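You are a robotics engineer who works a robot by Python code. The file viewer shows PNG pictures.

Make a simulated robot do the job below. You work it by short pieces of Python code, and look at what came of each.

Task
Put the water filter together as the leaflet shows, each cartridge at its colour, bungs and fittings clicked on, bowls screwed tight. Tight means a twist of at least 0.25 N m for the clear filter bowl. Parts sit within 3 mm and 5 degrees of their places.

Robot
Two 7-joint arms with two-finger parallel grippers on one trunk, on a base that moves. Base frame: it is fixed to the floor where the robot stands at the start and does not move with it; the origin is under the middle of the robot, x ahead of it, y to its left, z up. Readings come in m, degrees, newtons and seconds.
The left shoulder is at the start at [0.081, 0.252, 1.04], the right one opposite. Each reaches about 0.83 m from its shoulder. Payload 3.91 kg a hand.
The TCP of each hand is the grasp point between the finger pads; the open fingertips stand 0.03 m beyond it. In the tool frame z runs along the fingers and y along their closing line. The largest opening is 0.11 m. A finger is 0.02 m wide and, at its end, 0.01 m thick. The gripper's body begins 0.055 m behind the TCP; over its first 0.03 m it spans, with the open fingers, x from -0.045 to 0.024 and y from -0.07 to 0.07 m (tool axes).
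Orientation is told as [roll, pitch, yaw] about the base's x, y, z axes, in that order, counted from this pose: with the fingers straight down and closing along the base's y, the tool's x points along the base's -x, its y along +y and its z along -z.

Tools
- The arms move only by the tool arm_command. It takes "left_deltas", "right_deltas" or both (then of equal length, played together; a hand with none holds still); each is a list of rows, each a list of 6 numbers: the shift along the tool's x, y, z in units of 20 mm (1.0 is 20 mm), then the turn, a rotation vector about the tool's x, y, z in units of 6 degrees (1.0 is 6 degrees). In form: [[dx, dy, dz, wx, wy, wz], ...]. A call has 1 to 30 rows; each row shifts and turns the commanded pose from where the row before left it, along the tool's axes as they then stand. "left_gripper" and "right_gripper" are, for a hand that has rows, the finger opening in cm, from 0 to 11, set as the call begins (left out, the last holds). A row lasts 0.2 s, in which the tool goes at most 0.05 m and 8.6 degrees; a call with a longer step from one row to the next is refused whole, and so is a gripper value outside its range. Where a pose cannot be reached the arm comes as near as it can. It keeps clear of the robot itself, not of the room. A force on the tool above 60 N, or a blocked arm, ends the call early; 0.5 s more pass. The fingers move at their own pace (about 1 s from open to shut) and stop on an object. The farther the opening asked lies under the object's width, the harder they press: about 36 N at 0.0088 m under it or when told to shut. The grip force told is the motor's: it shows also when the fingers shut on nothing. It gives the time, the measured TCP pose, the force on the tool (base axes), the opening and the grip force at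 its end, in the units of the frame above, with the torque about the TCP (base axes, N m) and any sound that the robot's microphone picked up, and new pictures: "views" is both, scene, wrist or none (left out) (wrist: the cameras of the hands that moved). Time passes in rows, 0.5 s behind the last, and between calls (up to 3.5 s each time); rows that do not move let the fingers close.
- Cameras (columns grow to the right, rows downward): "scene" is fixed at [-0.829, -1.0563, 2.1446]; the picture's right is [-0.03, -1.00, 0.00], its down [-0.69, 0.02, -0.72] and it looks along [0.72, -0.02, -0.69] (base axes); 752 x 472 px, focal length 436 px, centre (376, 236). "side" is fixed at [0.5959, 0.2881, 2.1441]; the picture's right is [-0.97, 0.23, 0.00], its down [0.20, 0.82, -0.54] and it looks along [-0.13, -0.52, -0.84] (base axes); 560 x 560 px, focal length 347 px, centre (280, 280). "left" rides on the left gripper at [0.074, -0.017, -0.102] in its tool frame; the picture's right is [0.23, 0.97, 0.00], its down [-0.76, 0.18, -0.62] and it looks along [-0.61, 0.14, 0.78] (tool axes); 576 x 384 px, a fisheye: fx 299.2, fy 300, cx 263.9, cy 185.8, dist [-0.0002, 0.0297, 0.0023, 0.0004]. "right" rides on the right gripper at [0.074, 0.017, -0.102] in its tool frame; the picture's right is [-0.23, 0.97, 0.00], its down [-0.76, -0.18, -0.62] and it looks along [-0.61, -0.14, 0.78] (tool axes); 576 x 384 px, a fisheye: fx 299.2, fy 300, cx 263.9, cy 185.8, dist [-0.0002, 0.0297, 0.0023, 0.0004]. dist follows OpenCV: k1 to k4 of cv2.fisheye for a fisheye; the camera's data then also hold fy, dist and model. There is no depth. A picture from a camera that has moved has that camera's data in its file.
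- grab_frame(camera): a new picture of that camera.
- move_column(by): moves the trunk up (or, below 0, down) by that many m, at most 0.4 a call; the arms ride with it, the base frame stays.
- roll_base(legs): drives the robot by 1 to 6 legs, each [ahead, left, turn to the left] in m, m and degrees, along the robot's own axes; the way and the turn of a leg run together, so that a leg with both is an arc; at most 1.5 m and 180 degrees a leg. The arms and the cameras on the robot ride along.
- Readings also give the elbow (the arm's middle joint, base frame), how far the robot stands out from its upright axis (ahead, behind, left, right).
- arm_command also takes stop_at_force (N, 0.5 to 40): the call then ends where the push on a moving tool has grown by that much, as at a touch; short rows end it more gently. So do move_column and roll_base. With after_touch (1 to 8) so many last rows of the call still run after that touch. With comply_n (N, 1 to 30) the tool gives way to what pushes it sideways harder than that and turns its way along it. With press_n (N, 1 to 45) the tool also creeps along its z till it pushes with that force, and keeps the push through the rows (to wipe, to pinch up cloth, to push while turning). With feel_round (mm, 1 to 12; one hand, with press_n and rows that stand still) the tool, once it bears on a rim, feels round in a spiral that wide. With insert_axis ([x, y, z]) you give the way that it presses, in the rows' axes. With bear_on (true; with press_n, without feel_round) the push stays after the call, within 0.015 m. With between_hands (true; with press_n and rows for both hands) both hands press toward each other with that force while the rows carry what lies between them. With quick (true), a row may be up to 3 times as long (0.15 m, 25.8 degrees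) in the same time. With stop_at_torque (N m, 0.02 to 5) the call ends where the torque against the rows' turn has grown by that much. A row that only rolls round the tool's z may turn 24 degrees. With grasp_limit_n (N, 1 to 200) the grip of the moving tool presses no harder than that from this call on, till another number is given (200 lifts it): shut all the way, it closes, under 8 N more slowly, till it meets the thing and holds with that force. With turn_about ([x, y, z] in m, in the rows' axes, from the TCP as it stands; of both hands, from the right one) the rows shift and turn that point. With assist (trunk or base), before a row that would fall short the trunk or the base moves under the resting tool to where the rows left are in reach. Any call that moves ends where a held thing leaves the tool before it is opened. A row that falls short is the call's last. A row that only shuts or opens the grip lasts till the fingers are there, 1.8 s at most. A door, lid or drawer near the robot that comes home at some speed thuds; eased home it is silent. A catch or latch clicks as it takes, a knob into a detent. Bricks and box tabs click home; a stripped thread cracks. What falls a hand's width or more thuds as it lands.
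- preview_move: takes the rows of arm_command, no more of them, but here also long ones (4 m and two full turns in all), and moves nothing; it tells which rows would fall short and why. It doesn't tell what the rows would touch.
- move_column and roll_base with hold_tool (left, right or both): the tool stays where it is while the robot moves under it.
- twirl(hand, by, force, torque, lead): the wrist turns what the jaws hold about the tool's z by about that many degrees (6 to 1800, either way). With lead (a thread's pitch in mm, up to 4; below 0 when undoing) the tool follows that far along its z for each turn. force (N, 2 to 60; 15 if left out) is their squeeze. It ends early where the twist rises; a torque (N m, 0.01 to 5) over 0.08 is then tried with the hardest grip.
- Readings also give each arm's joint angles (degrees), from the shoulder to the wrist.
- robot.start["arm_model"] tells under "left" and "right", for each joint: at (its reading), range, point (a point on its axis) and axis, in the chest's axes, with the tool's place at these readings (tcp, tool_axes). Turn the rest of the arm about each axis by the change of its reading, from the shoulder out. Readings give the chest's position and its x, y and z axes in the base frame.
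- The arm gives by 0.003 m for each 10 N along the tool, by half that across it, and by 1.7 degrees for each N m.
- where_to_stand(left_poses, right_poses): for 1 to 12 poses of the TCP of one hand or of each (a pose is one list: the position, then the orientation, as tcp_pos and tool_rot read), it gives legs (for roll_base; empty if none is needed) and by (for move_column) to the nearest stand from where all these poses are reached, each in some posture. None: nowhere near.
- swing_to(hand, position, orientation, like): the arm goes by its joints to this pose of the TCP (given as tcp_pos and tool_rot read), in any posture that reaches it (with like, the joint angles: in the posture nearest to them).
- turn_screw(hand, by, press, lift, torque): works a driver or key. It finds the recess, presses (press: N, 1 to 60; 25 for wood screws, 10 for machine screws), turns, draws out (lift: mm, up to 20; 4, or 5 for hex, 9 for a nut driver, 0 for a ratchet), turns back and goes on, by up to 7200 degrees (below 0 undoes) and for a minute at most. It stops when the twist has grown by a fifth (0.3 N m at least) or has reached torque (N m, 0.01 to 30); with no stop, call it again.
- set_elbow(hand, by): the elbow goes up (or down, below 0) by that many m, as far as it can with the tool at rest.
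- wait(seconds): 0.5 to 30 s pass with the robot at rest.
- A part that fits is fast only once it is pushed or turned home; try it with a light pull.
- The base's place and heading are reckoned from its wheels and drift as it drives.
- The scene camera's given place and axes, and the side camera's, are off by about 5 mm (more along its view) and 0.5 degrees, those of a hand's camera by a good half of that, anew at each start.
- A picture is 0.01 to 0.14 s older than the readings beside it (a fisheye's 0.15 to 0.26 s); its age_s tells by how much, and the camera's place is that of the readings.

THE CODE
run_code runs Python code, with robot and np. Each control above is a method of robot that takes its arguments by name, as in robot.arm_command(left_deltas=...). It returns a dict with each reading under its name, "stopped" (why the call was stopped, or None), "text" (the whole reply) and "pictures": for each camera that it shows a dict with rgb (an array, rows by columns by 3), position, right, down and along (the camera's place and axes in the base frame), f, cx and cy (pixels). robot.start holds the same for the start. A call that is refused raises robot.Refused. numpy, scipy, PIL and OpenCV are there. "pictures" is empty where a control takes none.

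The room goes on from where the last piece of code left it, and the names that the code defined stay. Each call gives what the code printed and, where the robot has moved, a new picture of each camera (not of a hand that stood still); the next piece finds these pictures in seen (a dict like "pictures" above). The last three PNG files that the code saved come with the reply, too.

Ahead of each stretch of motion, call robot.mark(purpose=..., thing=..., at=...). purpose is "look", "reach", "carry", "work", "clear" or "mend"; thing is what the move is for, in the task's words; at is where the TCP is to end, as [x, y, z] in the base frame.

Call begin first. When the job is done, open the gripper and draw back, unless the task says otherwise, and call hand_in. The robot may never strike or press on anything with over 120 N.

Request:
begin()

```text
The code runs in /workdir/runs/start0.
time_s: 0.0
left_tcp_pos: [0.3602, -0.0633, 1.1708]
left_tool_rot: [-0.1, 0.0, -0.1]
left_contact_force: [-0.4, 0.1, -0.1]
left_torque: [-0.02, 0.01, 0.06]
left_grip_width: 0.1097
left_grip_force: 0.0
left_joint angles: [154.1, -2.7, -65.4, 79.3, -61.2, 115.2, -84.6]
left_elbow: [0.3599, 0.2093, 1.2187]
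right_tcp_pos: [0.0864, -0.5255, 1.0849]
right_tool_rot: [0.0, 0.0, 0.0]
right_contact_force: [0.4, -0.2, 0.3]
right_torque: [-0.04, -0.01, -0.02]
right_grip_width: 0.11
right_grip_force: 0.1
right_joint angles: [154.3, 15.3, 49.3, 122.5, 48.2, 97.0, 28.6]
right_elbow: [0.3424, -0.3623, 1.2192]
trunk travel left (down, up): [-0.301, 0.213]
robot x, y, heading: [0.0003, -0.001, 0.2]
stands out: [0.438, 0.315, 0.314, 0.596]
chest position: [0.0636, -0.0004, 1.0505]
chest axes: [[0.8332, 0.0, -0.5529], [0.0, 1.0, 0.0], [0.5529, 0.0, 0.8332]]
at 0 s; pictures: scene, right, left, side
```

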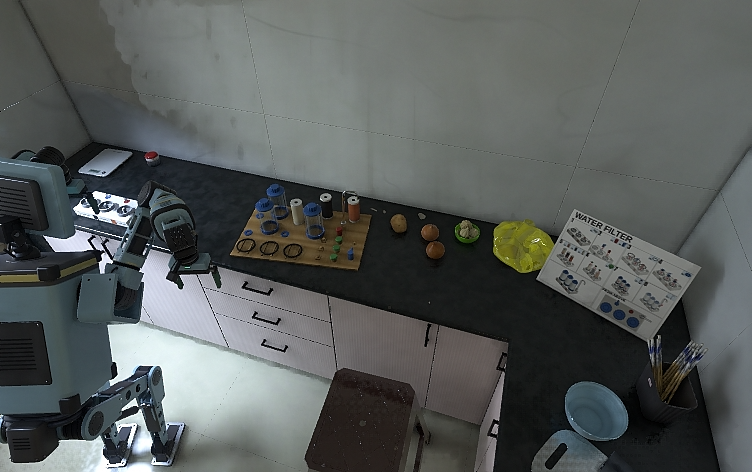

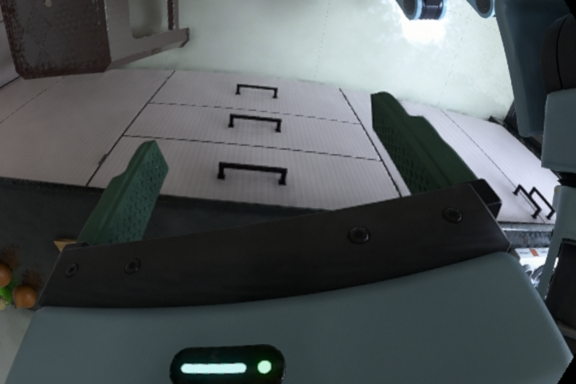

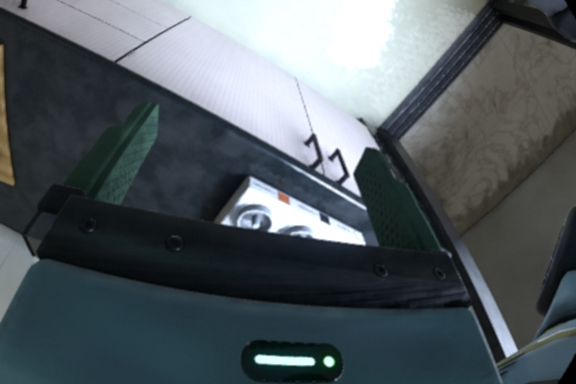

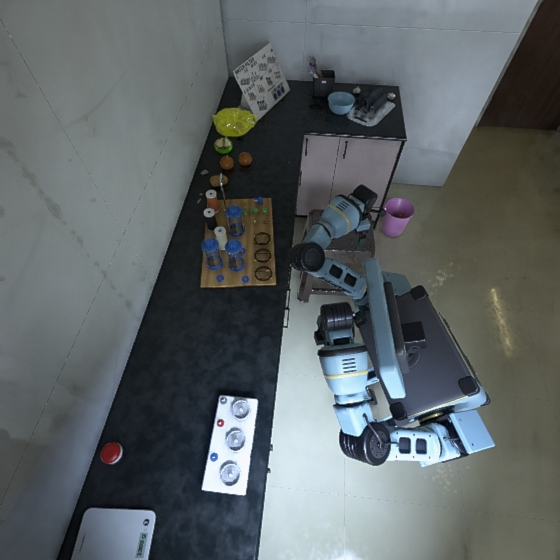

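```python
from PIL import Image
import cv2
S=robot.start
print({k:(v if k not in('pictures','text','arm_model') else '...') for k,v in S.items()})
print(S['arm_model'])
for c,p in S['pictures'].items(): print(c,{k:(v if k!='rgb' else v.shape) for k,v in p.items()})
def crop(p,box,s,name):
    im=Image.fromarray(p['rgb'] if isinstance(p,dict) else p).crop(box)
    im=im.resize((int(im.width*s),int(im.height*s)),Image.BICUBIC); im.save(name); return im
P=S['pictures']
crop(P['scene'],(525,195,715,350),6,'a.png')
crop(P['scene'],(215,170,395,285),7,'b.png')
crop(P['side'],(185,170,295,300),8,'c.png')
```

```text
{'stopped': None, 'text': '...', 'time_s': 0.0, 'left_tcp_pos': [0.3602, -0.0633, 1.1708], 'left_tool_rot': [-0.1, 0.0, -0.1], 'left_contact_force': [-0.4, 0.1, -0.1], 'left_torque': [-0.02, 0.01, 0.06], 'left_grip_width': 0.1097, 'left_grip_force': 0.0, 'left_joint angles': [154.1, -2.7, -65.4, 79.3, -61.2, 115.2, -84.6], 'left_elbow': [0.3599, 0.2093, 1.2187], 'right_tcp_pos': [0.0864, -0.5255, 1.0849], 'right_tool_rot': [0.0, 0.0, 0.0], 'right_contact_force': [0.4, -0.2, 0.3], 'right_torque': [-0.04, -0.01, -0.02], 'right_grip_width': 0.11, 'right_grip_force': 0.1, 'right_joint angles': [154.3, 15.3, 49.3, 122.5, 48.2, 97.0, 28.6], 'right_elbow': [0.3424, -0.3623, 1.2192], 'trunk travel left (down, up)': [-0.301, 0.213], 'robot x, y, heading': [0.0003, -0.001, 0.2], 'stands out': [0.438, 0.315, 0.314, 0.596], 'chest position': [0.0636, -0.0004, 1.0505], 'chest axes': [[0.8332, 0.0, -0.5529], [0.0, 1.0, 0.0], [0.5529, 0.0, 0.8332]], 'pictures': '...', 'arm_model': '...'}
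{'left': {'at': [154.13, -2.72, -65.36, 79.34, -61.18, 115.16, -84.59], 'range': [[-66.0, 170.0], [-23.0, 147.0], [-147.0, 147.0], [2.0, 144.0], [-164.0, 164.0], [-115.0, 115.0], [-172.0, 172.0]], 'point': [[0.02, 0.182, 0.0], [0.02, 0.252, 0.0], [0.0635, 0.2473, 0.0897], [0.1533, 0.209, 0.3034], [0.1382, 0.1241, 0.3593], [0.0741, -0.0642, 0.4234], [0.1045, -0.0642, 0.3776]], 'axis': [[0.0, -1.0, 0.0], [-0.8997, 0.0, 0.4364], [-0.4359, 0.0474, -0.8987], [0.8092, -0.4165, -0.4145], [0.3066, 0.901, -0.3069], [0.8293, -0.0945, 0.5508], [-0.5533, 0.0001, 0.833]], 'slides': [False, False, False, False, False, False, False], 'tcp': [0.1792, -0.0642, 0.2651], 'tool_axes': [[-0.833, 0.0002, -0.5533], [0.0002, 1.0, 0.0], [0.5533, -0.0001, -0.833]]}, 'right': {'at': [154.32, 15.32, 49.27, 122.48, 48.17, 96.98, 28.57], 'range': [[-66.0, 170.0], [-23.0, 147.0], [-147.0, 147.0], [2.0, 144.0], [-164.0, 164.0], [-115.0, 115.0], [-172.0, 172.0]], 'point': [[0.02, -0.182, 0.0], [0.02, -0.252, 0.0], [0.0617, -0.2784, 0.0868], [0.1389, -0.3618, 0.2923], [0.0605, -0.427, 0.2786], [-0.1053, -0.5261, 0.1991], [-0.0749, -0.5261, 0.1533]], 'axis': [[0.0, -1.0, 0.0], [0.9012, 0.0, -0.4333], [0.418, -0.2641, 0.8692], [0.6082, -0.6293, -0.4837], [-0.7937, -0.4747, -0.3804], [0.3984, -0.8782, 0.2647], [0.5528, -0.0005, -0.8333]], 'slides': [False, False, False, False, False, False, False], 'tcp': [-0.0002, -0.5262, 0.0408], 'tool_axes': [[-0.8333, -0.0001, -0.5528], [0.0001, 1.0, -0.0005], [0.5528, -0.0005, -0.8333]]}}
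scene {'position': array([-0.829 , -1.0563,  2.1446]), 'right': array([-0.0346, -0.9994,  0.    ]), 'down': array([-0.6936,  0.024 , -0.72  ]), 'along': array([ 0.7196, -0.0249, -0.694 ]), 'f': 435.5, 'cx': 376.0, 'cy': 236.0, 'age_s': 0.032, 'rgb': (472, 752, 3)}
right {'position': array([ 0.0122, -0.5093,  1.1874]), 'right': array([ 2.279e-01,  9.737e-01, -5.000e-04]), 'down': array([ 0.7609, -0.1778,  0.624 ]), 'along': array([ 0.6075, -0.1426, -0.7814]), 'f': 299.2, 'cx': 263.9, 'cy': 185.8, 'fy': 300.0, 'dist': array([-0.0002,  0.0297,  0.0023,  0.0004]), 'model': 'fisheye', 'age_s': 0.223, 'rgb': (384, 576, 3)}
left {'position': array([ 0.2864, -0.0813,  1.2744]), 'right': array([-2.270e-01,  9.739e-01,  2.000e-04]), 'down': array([0.7609, 0.1772, 0.6242]), 'along': array([ 0.608 ,  0.1418, -0.7812]), 'f': 299.2, 'cx': 263.9, 'cy': 185.8, 'fy': 300.0, 'dist': array([-0.0002,  0.0297,  0.0023,  0.0004]), 'model': 'fisheye', 'age_s': 0.23, 'rgb': (384, 576, 3)}
side {'position': array([0.5959, 0.2881, 2.1441]), 'right': array([-0.9723,  0.2338,  0.    ]), 'down': array([ 0.1971,  0.8197, -0.5377]), 'along': array([-0.1257, -0.5228, -0.8431]), 'f': 347.4, 'cx': 280.0, 'cy': 280.0, 'age_s': 0.032, 'rgb': (560, 560, 3)}
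at 0 s; pictures: a.png, b.png, c.png
```

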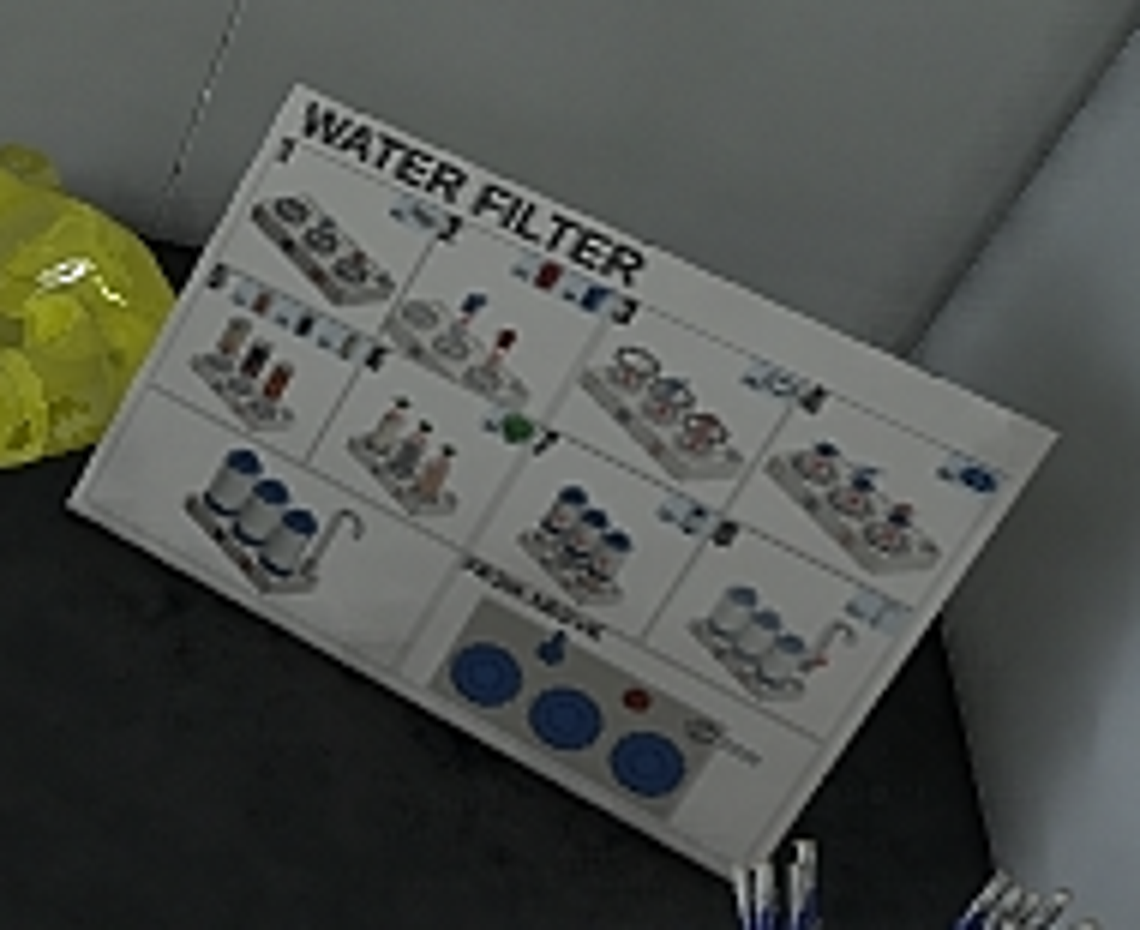

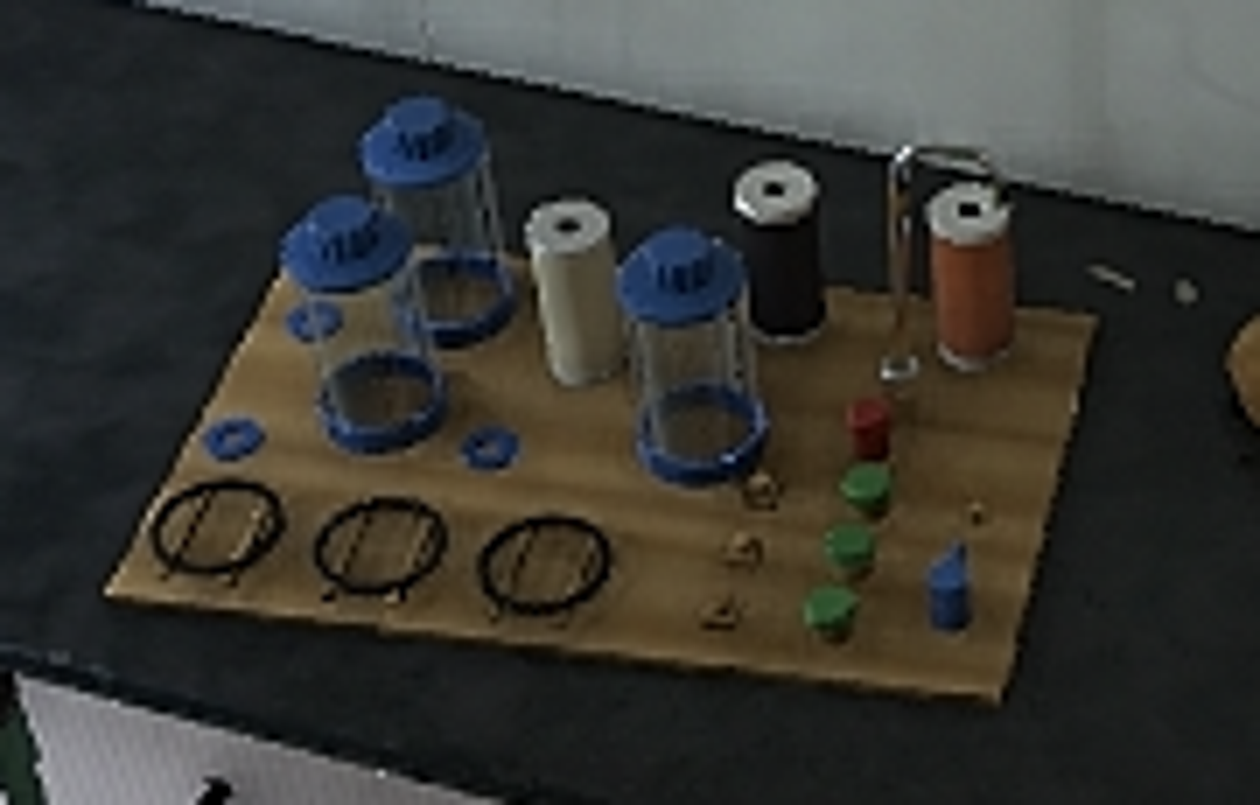

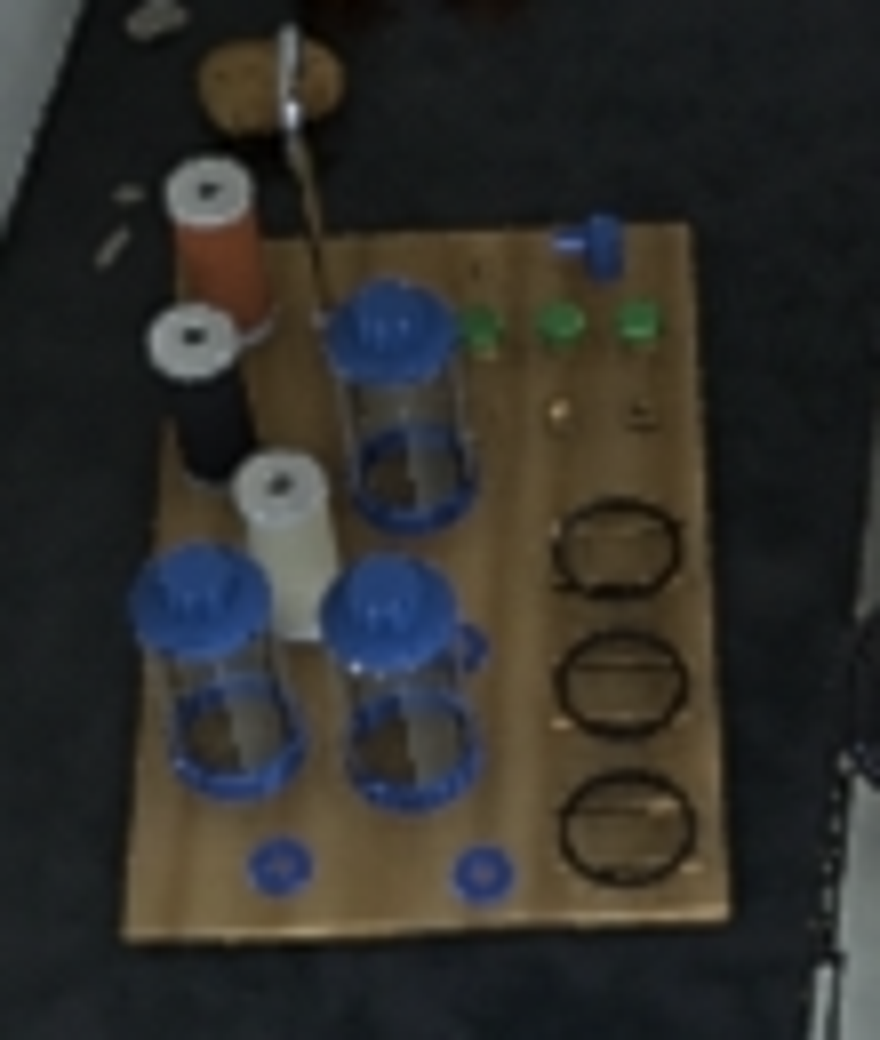

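```python
def avg(cam,n=12):
    fr=[robot.grab_frame(camera=cam) for _ in range(n)]
    ps=[f['pictures'][cam] if 'pictures' in f else f for f in fr]
    p=dict(ps[-1]); p['rgb']=np.mean([q['rgb'].astype(float) for q in ps],0).round().astype(np.uint8); p['rgbf']=np.mean([q['rgb'].astype(float) for q in ps],0)
    return p
r=robot.grab_frame(camera='scene'); print(r.keys(), r.get('text'))
sc=avg('scene',16); sd=avg('side',16)
r=robot.grab_frame(camera='scene'); print(r.get('text'))
src=np.float32([[525+297/6,195+85/6],[525+1059/6,195+435/6],[525+752/6,195+890/6],[525+67/6,195+507/6]])-0.5
W,H=1500,1060
M=cv2.getPerspectiveTransform(src,np.float32([[0,0],[W,0],[W,H],[0,H]]))
im=cv2.warpPerspective(sc['rgbf'],M,(W,H),flags=cv2.INTER_LANCZOS4)
Image.fromarray(np.clip(im*2.0,0,255).astype(np.uint8)).save('a.png')
crop(sd,(190,385,270,505),9,'b.png')
crop(sc,(60,140,220,260),8,'c.png')
```

```text
dict_keys(['stopped', 'text', 'taken', 'pictures']) taken
taken
at 0 s; pictures: a.png, b.png, c.png
```

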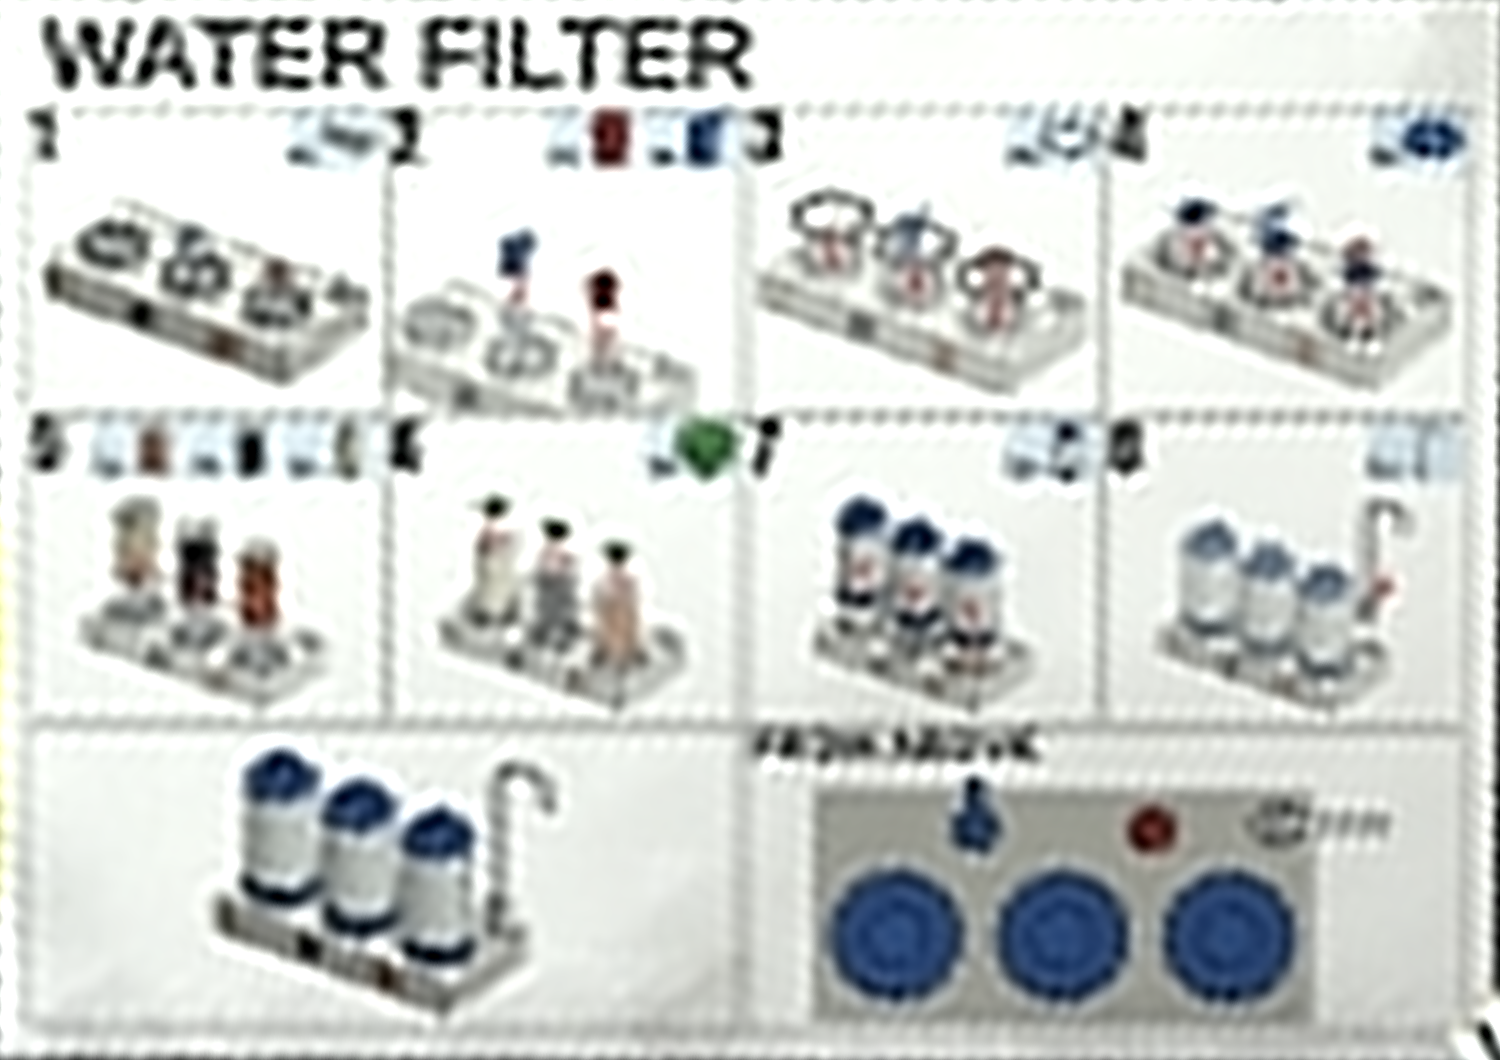

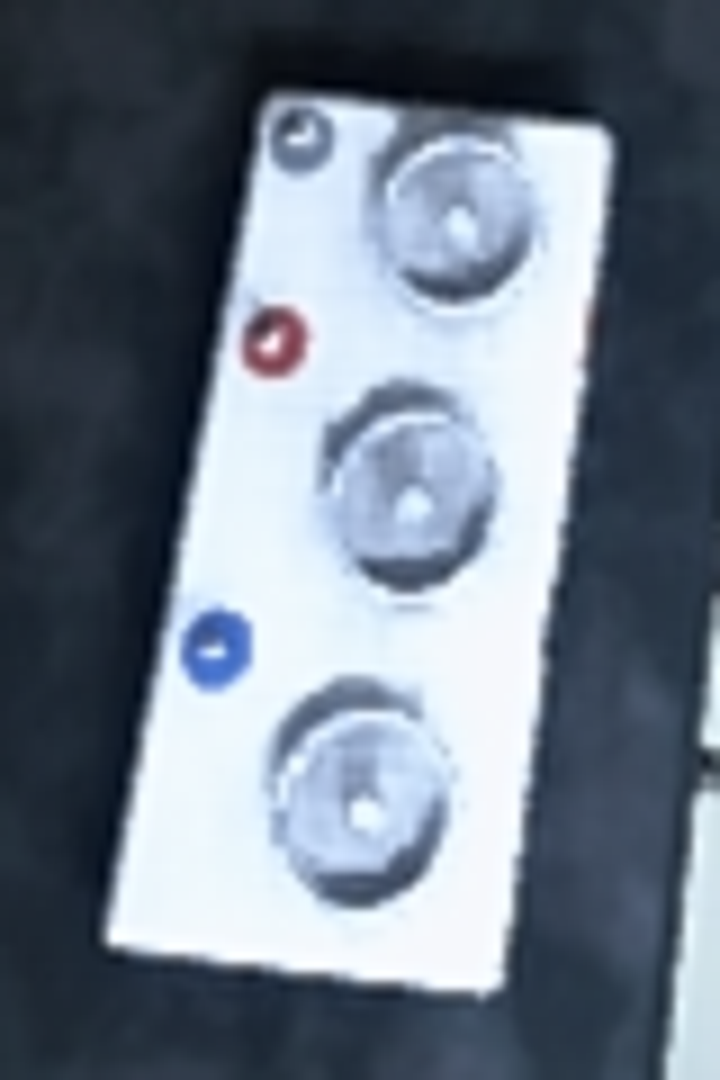

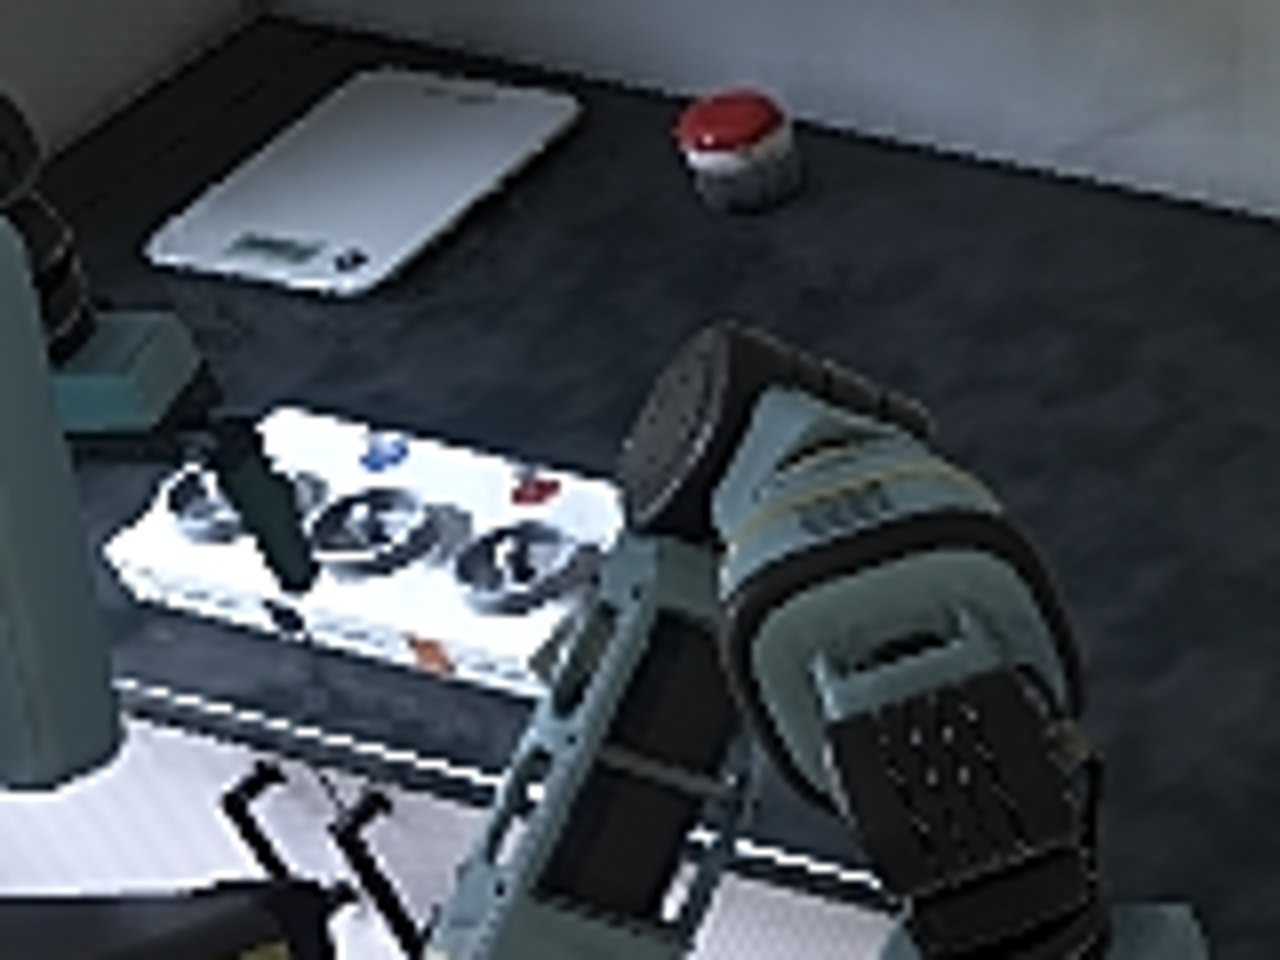

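```python
from scipy.spatial.transform import Rotation as Rot
from scipy.optimize import least_squares
np.set_printoptions(precision=4,suppress=True,linewidth=160)
def camR(p): return np.array([p['right'],p['down'],p['along']],float)
def ray(p,u,v):
    if p.get('model')=='fisheye':
        K=np.array([[p['f'],0,p['cx']],[0,p['fy'],p['cy']],[0,0,1]])
        x=(u-p['cx'])/p['f']; y=(v-p['cy'])/p['fy']; td=np.hypot(x,y); k=p['dist']; t=td
        for _ in range(20):
            t=t-(t*(1+k[0]*t**2+k[1]*t**4+k[2]*t**6+k[3]*t**8)-td)/(1+3*k[0]*t**2+5*k[1]*t**4+7*k[2]*t**6+9*k[3]*t**8)
        d=np.array([np.sin(t)*x/max(td,1e-9),np.sin(t)*y/max(td,1e-9),np.cos(t)])
    else: d=np.array([(u-p['cx'])/p['f'],(v-p['cy'])/p['f'],1.])
    d=camR(p).T@d
    return np.array(p['position'],float),d/np.linalg.norm(d)
def proj(p,X):
    X=np.atleast_2d(np.array(X,float)); c=(X-p['position'])@camR(p).T
    if p.get('model')=='fisheye':
        r=np.hypot(c[:,0],c[:,1]); t=np.arctan2(r,c[:,2]); k=p['dist']
        td=t*(1+k[0]*t**2+k[1]*t**4+k[2]*t**6+k[3]*t**8); r=np.maximum(r,1e-12)
        o=np.c_[p['cx']+p['f']*td*c[:,0]/r,p['cy']+p['fy']*td*c[:,1]/r]
    else: o=np.c_[p['cx']+p['f']*c[:,0]/c[:,2],p['cy']+p['f']*c[:,1]/c[:,2]]
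    return o if len(o)>1 else o[0]
def onz(p,u,v,z):
    o,d=ray(p,u,v); return o+d*(z-o[2])/d[2]
def tri(*obs):
    A=np.zeros((3,3));b=np.zeros(3);rs=[]
    for p,u,v in obs:
        o,d=ray(p,u,v); Q=np.eye(3)-np.outer(d,d); A+=Q;b+=Q@o; rs.append((Q,o))
    X=np.linalg.solve(A,b); return X,[round(float(np.linalg.norm(Q@(X-o))),4) for Q,o in rs]
s1=lambda x,y:(sc,215+x/7-.5,170+y/7-.5)
s2=lambda x,y:(sd,185+x/8-.5,170+y/8-.5)
pts={'trayFL':((107,594),(730,915)),'trayFR':((1003,695),(690,224)),'cream':((568,226),(281,486)),'black':((775,189),(193,337)),'orange':((969,209),(209,190)),
'bowl1':((347,211),(388,580)),'bowl2':((422,110),(198,570)),'bowl3':((683,243),(389,303)),'g1':((233,438),(484,873)),'g2':((313,321),(281,866)),
'r1':((218,527),(627,828)),'r2':((381,545),(622,684)),'r3':((545,564),(617,549)),'b1':((830,604),(639,319)),'b2':((849,544),(561,322)),'b3':((866,484),(480,326)),'elb':((948,570),(603,232)),'x1':((722,610),(642,411)),'x2':((744,548),(560,413))}
E={}
for k,(a,b) in pts.items():
    X,e=tri(s1(*a),s2(*b)); E[k]=X; print(k,X,e)
s3=lambda x,y:(sc,60+x/8-.5,140+y/8-.5)
s4=lambda x,y:(sd,190+x/9-.5,385+y/9-.5)
for k,(a,b) in {'blue':((385,448),(215,648)),'red':((535,484),(274,341)),'p2':((368,512),(412,502)),'p3':((517,548),(461,222)),'FL':((103,548),(500,996)),'BL':((280,408),(105,943))}.items():
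    X,e=tri(s3(*a),s4(*b)); E[k]=X; print(k,X,e)
```

```text
trayFL [ 0.4258 -0.4992  0.8498] [0.0, 0.0]
trayFR [ 0.3303 -1.0237  0.8475] [0.0002, 0.0002]
cream [ 0.6194 -0.7635  0.9613] [0.0004, 0.0004]
black [ 0.6526 -0.8877  0.9602] [0.0001, 0.0001]
orange [ 0.6286 -1.007   0.9595] [0.001, 0.001]
bowl1 [ 0.5744 -0.6443  1.0114] [0.002, 0.002]
bowl2 [ 0.67  -0.675  1.011] [0.0027, 0.0027]
bowl3 [ 0.5416 -0.8425  1.0083] [0.0022, 0.0022]
g1 [ 0.5515 -0.5525  0.8562] [0.0011, 0.0011]
g2 [ 0.6599 -0.584   0.8556] [0.0007, 0.0007]
r1 [ 0.4691 -0.5595  0.8615] [0.0014, 0.0014]
r2 [ 0.4513 -0.6581  0.8606] [0.0012, 0.0012]
r3 [ 0.4333 -0.7565  0.8598] [0.0015, 0.0015]
b1 [ 0.3838 -0.9257  0.8708] [0.0007, 0.0007]
b2 [ 0.4318 -0.935   0.8707] [0.0004, 0.0004]
b3 [ 0.4816 -0.9435  0.8709] [0.0003, 0.0003]
elb [ 0.3933 -0.993   0.8847] [0.001, 0.001]
x1 [ 0.3954 -0.8623  0.8567] [0.0015, 0.0015]
x2 [ 0.445  -0.8722  0.8572] [0.0014, 0.0014]
blue [0.7766 0.1183 0.8941] [0.0008, 0.0008]
red [0.7412 0.0204 0.8937] [0.0007, 0.0007]
p2 [0.6989 0.0897 0.91  ] [0.001, 0.001]
p3 [ 0.6654 -0.0029  0.9089] [0.002, 0.002]
FL [0.698  0.2452 0.8885] [0.0023, 0.0023]
BL [0.8257 0.2    0.8877] [0.0004, 0.0004]
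at 0 s; pictures: none, as the robot has not moved
```

```python
for uv in [(263,550),(280,400),(292,250),(303,135)]: print('edge side',onz(sd,*uv,0.84))
for uv in [(225,267),(330,295),(507,342)]: print('edge scene',onz(sc,*uv,0.84))
for uv in [(337,370),(412,386),(305,455)]: print('stool',onz(sc,*uv,0.45))
print('stool tri',tri((sc,341,369),(sd,301,276)))
for uv in [(160,300),(120,440)]: print('wall',onz(sd,*uv,0.84))
def ortho(p,x0,x1,y0,y1,z,res,key='rgb'):
    xs=np.arange(x1,x0,-res); ys=np.arange(y1,y0,-res)
    Y,X=np.meshgrid(ys,xs); uv=proj(p,np.c_[X.ravel(),Y.ravel(),np.full(X.size,z)]).astype(np.float32)
    return cv2.remap(p[key],uv[:,0].reshape(X.shape),uv[:,1].reshape(X.shape),cv2.INTER_CUBIC)
o=ortho(sd,-0.6,1.3,-1.6,0.7,0.84,0.002); Image.fromarray(o).save('a.png')
crop(sd,(270,170,420,340),6,'b.png')
crop(sc,(0,330,460,472),3,'c.png')
```

```text
edge side [0.6735 0.3944 0.84  ]
edge side [ 0.5229 -0.0157  0.84  ]
edge side [ 0.3073 -0.6703  0.84  ]
edge side [ 0.0218 -1.5025  0.84  ]
edge scene [ 0.3653 -0.4903  0.84  ]
edge scene [ 0.2082 -0.918   0.84  ]
edge scene [-0.018  -1.5361  0.84  ]
stool [ 0.1136 -0.9231  0.45  ]
stool [ 0.0306 -1.2348  0.45  ]
stool [-0.2249 -0.8154  0.45  ]
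stool tri (array([ 0.195 , -0.9046,  0.2651]), [0.0326, 0.0326])
wall [ 0.9264 -0.542   0.84  ]
wall [ 1.0895 -0.0143  0.84  ]
at 0 s; pictures: a.png, b.png, c.png
```

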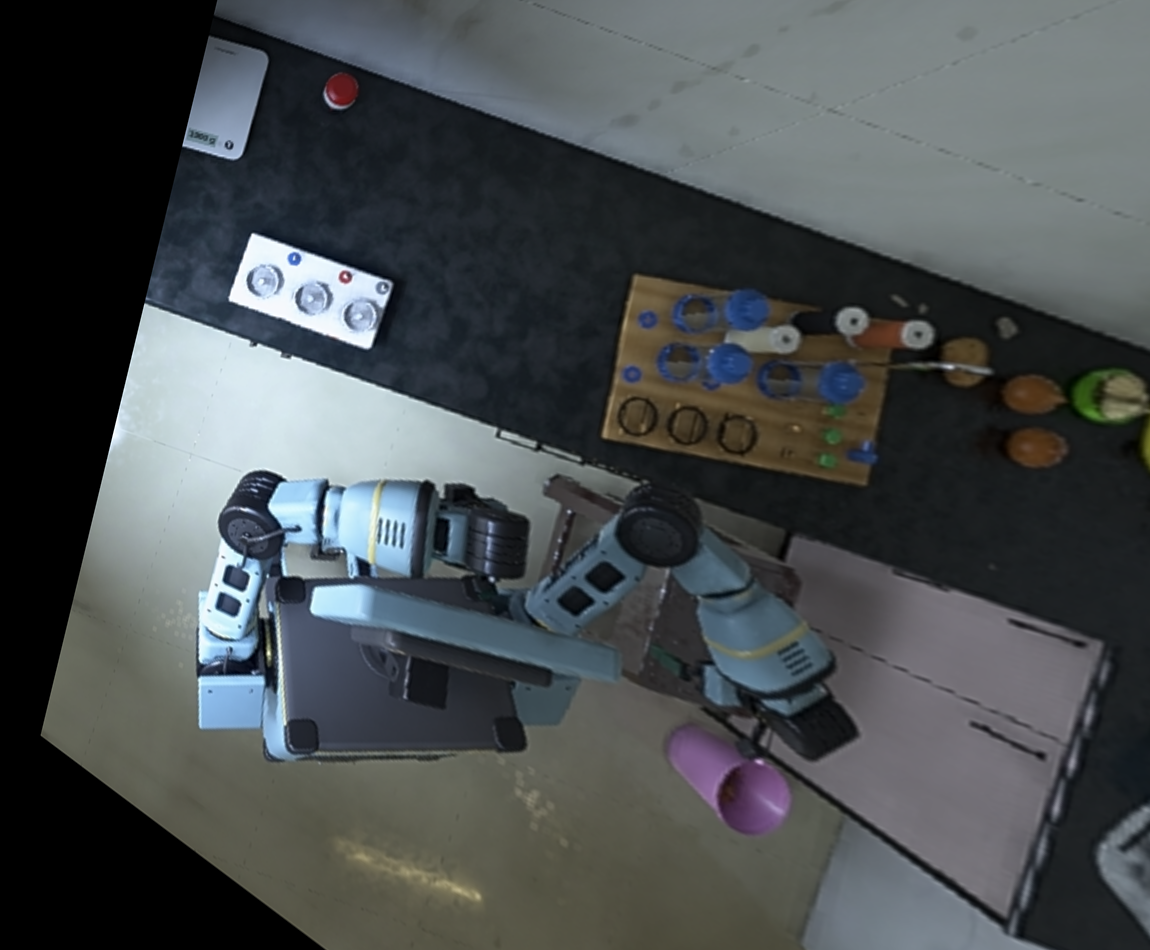

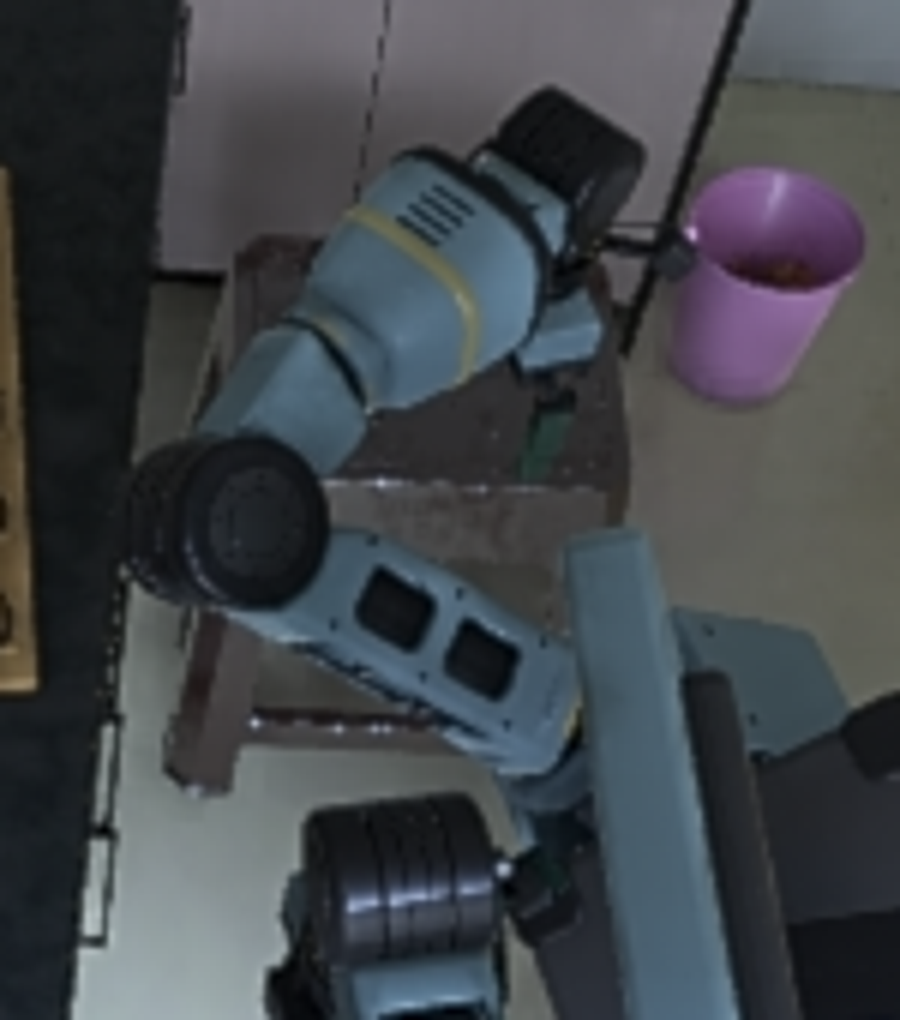

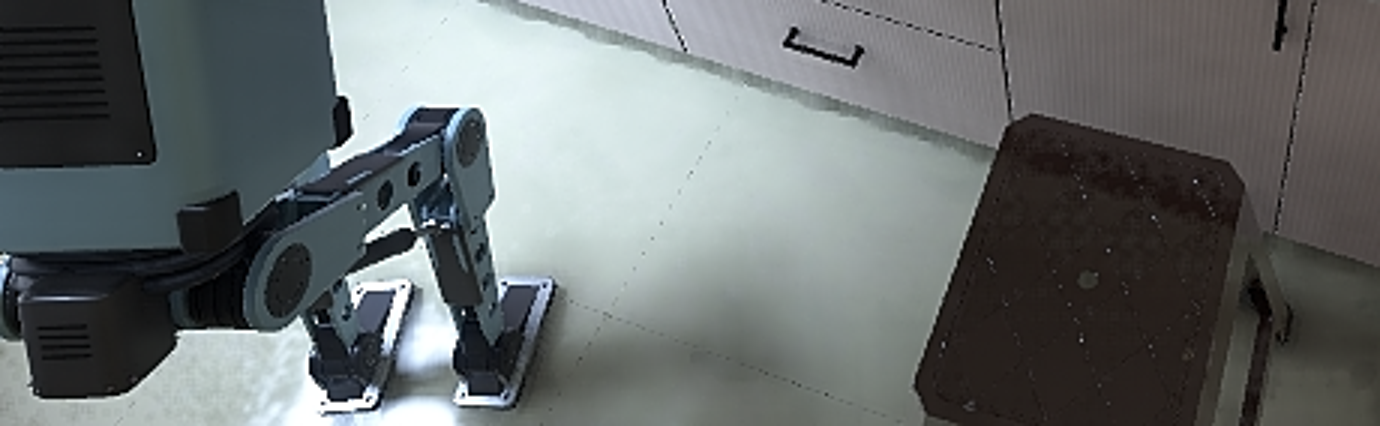

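```python
TH=np.radians(-19.0)
A_=np.array([np.cos(TH),np.sin(TH),0]); L_=np.array([-np.sin(TH),np.cos(TH),0]); Z_=np.array([0,0,1.])
def W(a,l,z): return a*A_+l*L_+z*Z_
def C(X): X=np.array(X); return np.array([X@A_,X@L_,X[2]])
for k,v in E.items(): print(k,C(v))
print('stool foot',C(onz(sd,303.3,301.7,0)))
for z in (0.45,0.5,0.55): print(z,C(onz(sc,341,369,z)),C(onz(sc,305,460,z)),C(onz(sd,372,251,z)),C(onz(sd,311,210,z)))
print('feet',onz(sc,185,423,0),onz(sc,173,467,0),onz(sc,121,425,0))
print('knee',tri((sc,156,373),(sc,156,374))[1])
def pose(X,yaw): return [*map(float,X),0,0,float(yaw)]
hp=[pose(W(0.633,l,z),-19) for l in (0.41,0.31,0.21) for z in (0.92,1.21)]
print(robot.where_to_stand(left_poses=hp,right_poses=hp)['text'])
tp=[pose(W(*x),-19) for x in [(0.695,-0.81,0.89),(0.92,-0.75,0.96),(0.92,-0.75,1.12),(0.85,-0.42,1.2),(0.625,-0.377,0.89)]]
print(robot.where_to_stand(right_poses=tp)['text'])
tl=[pose(W(*x),-19) for x in [(0.76,-0.76,0.89),(0.9,-0.63,0.96),(0.85,-0.42,1.2),(0.625,-0.377,0.89)]]
print(robot.where_to_stand(left_poses=tl)['text'])
print(robot.where_to_stand(left_poses=tl,right_poses=tp)['text'])
```

```text
trayFL [ 0.5651 -0.3334  0.8498]
trayFR [ 0.6456 -0.8604  0.8475]
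cream [ 0.8342 -0.5203  0.9613]
black [ 0.9061 -0.6269  0.9602]
orange [ 0.9223 -0.7475  0.9595]
bowl1 [ 0.7529 -0.4222  1.0114]
bowl2 [ 0.8533 -0.4201  1.011 ]
bowl3 [ 0.7864 -0.6203  1.0083]
g1 [ 0.7014 -0.3429  0.8562]
g2 [ 0.8141 -0.3373  0.8556]
r1 [ 0.6257 -0.3763  0.8615]
r2 [ 0.6409 -0.4753  0.8606]
r3 [ 0.656  -0.5742  0.8598]
b1 [ 0.6643 -0.7504  0.8708]
b2 [ 0.7126 -0.7435  0.8707]
b3 [ 0.7625 -0.7353  0.8709]
elb [ 0.6952 -0.8109  0.8847]
x1 [ 0.6546 -0.6866  0.8567]
x2 [ 0.7047 -0.6798  0.8572]
blue [0.6958 0.3646 0.8941]
red [0.6942 0.2606 0.8937]
p2 [0.6316 0.3124 0.91  ]
p3 [0.6301 0.2139 0.9089]
FL [0.5802 0.4591 0.8885]
BL [0.7156 0.4579 0.8877]
stool foot [ 0.4197 -0.7301  0.    ]
0.45 [ 0.4173 -0.8504  0.45  ] [ 0.0368 -0.8513  0.45  ] [ 0.0334 -0.8719  0.45  ] [ 0.4206 -1.1772  0.45  ]
0.5 [ 0.392  -0.8628  0.5   ] [ 0.0228 -0.8636  0.5   ] [ 0.0463 -0.8324  0.5   ] [ 0.4221 -1.1287  0.5   ]
0.55 [ 0.3667 -0.8751  0.55  ] [ 0.0087 -0.8759  0.55  ] [ 0.0592 -0.7929  0.55  ] [ 0.4235 -1.0802  0.55  ]
feet [ 0.1051 -0.1505  0.    ] [-0.0958 -0.152   0.    ] [0.1061 0.1598 0.    ]
knee [0.0, 0.0]
legs: [[0.3, 0.15, 0.0]]
by: 0.2
legs: [[0.075, -0.45, 0.0], [0.0, 0.0, 15.0]]
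by: 0.1
legs: [[0.0, -0.45, 0.0], [0.0, 0.0, -90.0]]
by: 0.2
legs: None
by: None
at 0 s; pictures: scene, side
```

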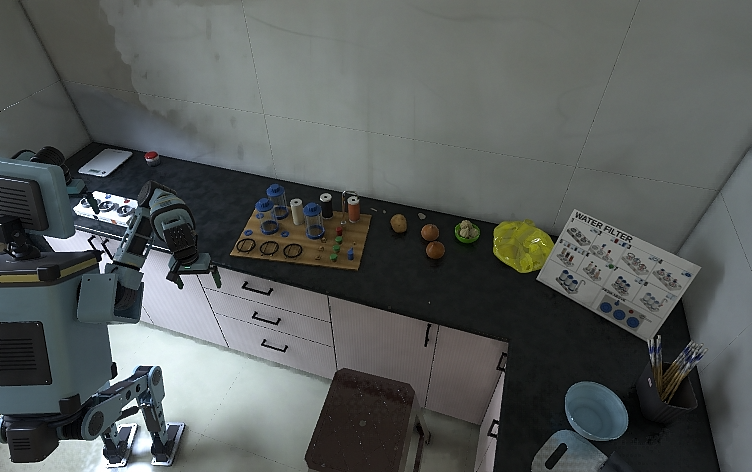

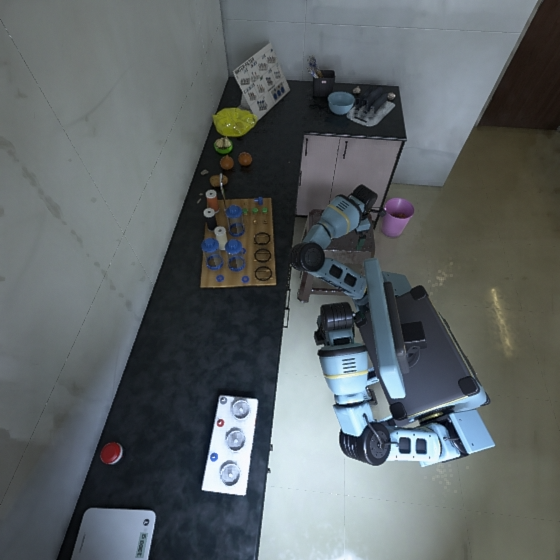

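```python
LOG=[]
def show(r,keys=None):
    print(r['text'])
robot.mark(purpose='reach',thing='blue elbow fitting and red cap fitting',at=[0.40,-0.99,1.0])
r=robot.move_column(by=0.15); show(r); last=r
```

```text
time_s: 2.4
left_tcp_pos: [0.3608, -0.0636, 1.3224]
left_tool_rot: [-0.1, 0.1, -0.2]
left_contact_force: [0.2, 0.4, 0.1]
left_torque: [-0.01, 0.02, -0.01]
left_grip_width: 0.1097
left_grip_force: 0.1
left_joint angles: [141.5, -2.9, -68.3, 73.7, -63.3, 115.2, -91.4]
left_elbow: [0.3295, 0.2067, 1.3701]
right_tcp_pos: [0.0864, -0.5259, 1.2341]
right_tool_rot: [0.0, 0.1, 0.0]
right_contact_force: [-0.3, 0.3, -0.5]
right_torque: [0.0, 0.01, 0.01]
right_grip_width: 0.11
right_grip_force: 0.1
right_joint angles: [130.6, 17.9, 47.6, 122.3, 53.2, 107.4, 26.8]
right_elbow: [0.3348, -0.3755, 1.3122]
trunk travel left (down, up): [-0.451, 0.063]
robot x, y, heading: [0.0004, -0.001, 0.2]
stands out: [0.42, 0.28, 0.312, 0.597]
chest position: [0.0296, -0.0008, 1.1975]
chest axes: [[0.9345, 0.0001, -0.356], [0.0, 1.0, 0.0001], [0.356, -0.0001, 0.9345]]
at 2 s; pictures: scene, right, left, side
```

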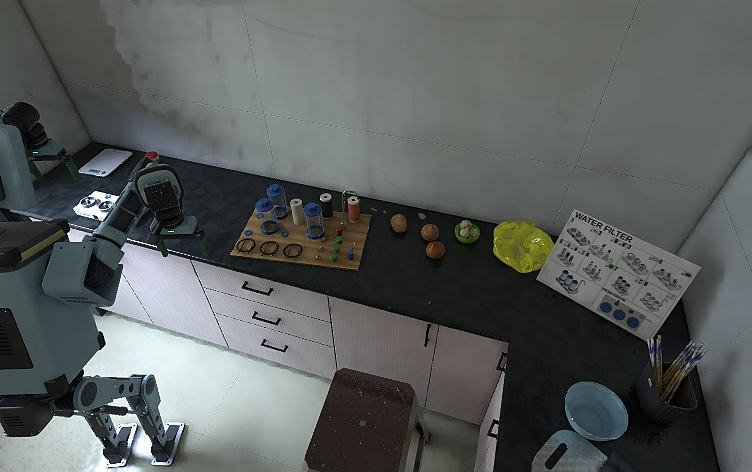

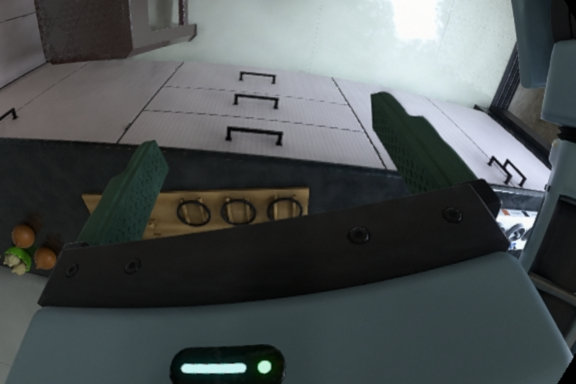

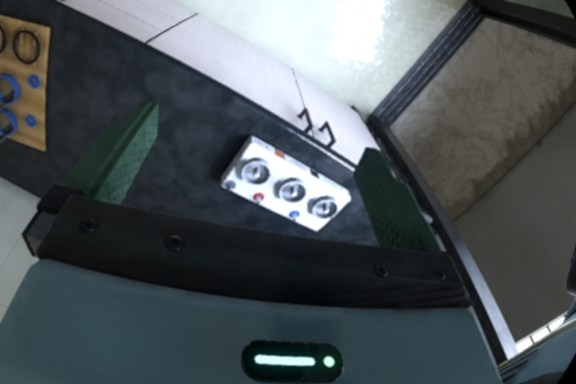

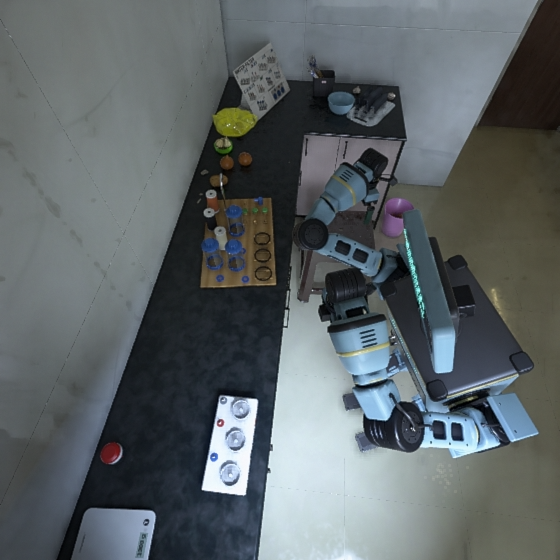

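```python
R0=np.diag([-1.,1,-1])
def rpy2R(r): return Rot.from_euler('xyz',r,degrees=True).as_matrix()@R0
def R2rpy(R): return Rot.from_matrix(R@R0).as_euler('xyz',degrees=True)
AM=S['arm_model']
def fk(h,q,full=False):
    m=AM[h]; R=np.eye(3); t=np.zeros(3); pts=[]; axs=[]
    for i in range(7):
        ax=np.array(m['axis'][i]); ax=ax/np.linalg.norm(ax); p=np.array(m['point'][i])
        pts.append(R@p+t); axs.append(R@ax)
        Ri=Rot.from_rotvec(ax*np.radians(q[i]-m['at'][i])).as_matrix()
        t=t+R@(p-Ri@p); R=R@Ri
    X=R@np.array(m['tcp'])+t; Rt=R@np.array(m['tool_axes']).T
    return (X,Rt,np.array(pts),np.array(axs)) if full else (X,Rt)
def chest(r): return np.array(r['chest position']),np.array(r['chest axes']).T
for h in('left','right'):
    cp,cR=chest(last); X,Rt=fk(h,last[h+'_joint angles']); print(cp+cR@X,R2rpy(cR@Rt))
def chest_at(a,l,hd,z=1.1975):
    f=(z-1.0505)/(1.1975-1.0505); x=0.0636+f*(0.0296-0.0636); p=33.57+f*(20.85-33.57)
    Rz=Rot.from_euler('z',hd,degrees=True).as_matrix()
    return W(a,l,z)+Rz@np.array([x,0,0]),Rz@Rot.from_euler('y',p,degrees=True).as_matrix()
def ik(h,X,R,ch,q0,w=0.002):
    cp,cR=ch; Xc=cR.T@(np.array(X)-cp); Rc=cR.T@R; rg=np.array(AM[h]['range']); q0=np.clip(q0,rg[:,0]+1,rg[:,1]-1)
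    def f(q):
        x,r=fk(h,q); return np.r_[(x-Xc)*100,Rot.from_matrix(r@Rc.T).as_rotvec()*20,w*(q-q0)]
    s=least_squares(f,q0,bounds=(rg[:,0],rg[:,1]),x_scale=30)
    e=f(s.x); return s.x,np.linalg.norm(e[:3])/100,np.degrees(np.linalg.norm(e[3:6])/20)
o,d=ray(sc,158,378); print('knee front',o+d*(-0.13-o[1])/d[1])
print('chest corner',tri((sc,52,229),(sd,392,268)))
print('red',C(tri(s1(869,410),s2(420,325))[0]), C(onz(*s1(869,410),0.885)))
print('tap base',C(onz(*s1(899,368),0.86)),C(onz(*s2(330,320),0.86)),'g3',C(onz(*s1(490,447),0.856)))
crop(seen['left'],(200,110,380,250),6,'a.png')
for (a,l,hd) in [(0.3,-0.5,-19),(0.3,-0.5,-34),(0.3,-0.48,-44)]:
  for z in (1.1975,):
    ch=chest_at(a,l,hd,z); print('stand',a,l,hd,z)
    for h,X in [('right',(0.695,-0.81,0.89)),('right',(0.80,-0.73,0.89)),('left',(0.695,-0.81,0.89)),('left',(0.80,-0.73,0.89)),('left',(0.664,-0.75,0.89)),('right',(0.922,-0.75,0.96)),('left',(0.834,-0.52,0.96))]:
        sh=ch[0]+ch[1]@np.array([0.02,0.252 if h=='left' else -0.252,0])
        print(h,X,round(np.linalg.norm(W(*X)+[0,0,0.19]-sh),3))
```

```text
[ 0.3605 -0.065   1.3214] [ 0.0421  0.0465 -0.0591]
[ 0.0868 -0.527   1.2333] [ 0.0804  0.0932 -0.0527]
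knee front [ 0.1501 -0.13    0.3641]
chest corner (array([ 0.1239, -0.1826,  1.2999]), [0.0225, 0.0225])
red [ 0.8    -0.7209  0.8883] [ 0.8096 -0.7202  0.885 ]
tap base [ 0.8763 -0.7137  0.86  ] [ 0.86   -0.7419  0.86  ] g3 [ 0.7392 -0.4972  0.856 ]
stand 0.3 -0.5 -19 1.1975
right (0.695, -0.81, 0.89) 0.368
right (0.8, -0.73, 0.89) 0.466
left (0.695, -0.81, 0.89) 0.67
left (0.8, -0.73, 0.89) 0.67
left (0.664, -0.75, 0.89) 0.603
right (0.922, -0.75, 0.96) 0.575
left (0.834, -0.52, 0.96) 0.558
stand 0.3 -0.5 -34 1.1975
right (0.695, -0.81, 0.89) 0.431
right (0.8, -0.73, 0.89) 0.531
left (0.695, -0.81, 0.89) 0.62
left (0.8, -0.73, 0.89) 0.613
left (0.664, -0.75, 0.89) 0.554
right (0.922, -0.75, 0.96) 0.642
left (0.834, -0.52, 0.96) 0.493
stand 0.3 -0.48 -44 1.1975
right (0.695, -0.81, 0.89) 0.478
right (0.8, -0.73, 0.89) 0.573
left (0.695, -0.81, 0.89) 0.601
left (0.8, -0.73, 0.89) 0.587
left (0.664, -0.75, 0.89) 0.535
right (0.922, -0.75, 0.96) 0.686
left (0.834, -0.52, 0.96) 0.459
at 2 s; pictures: a.png
```

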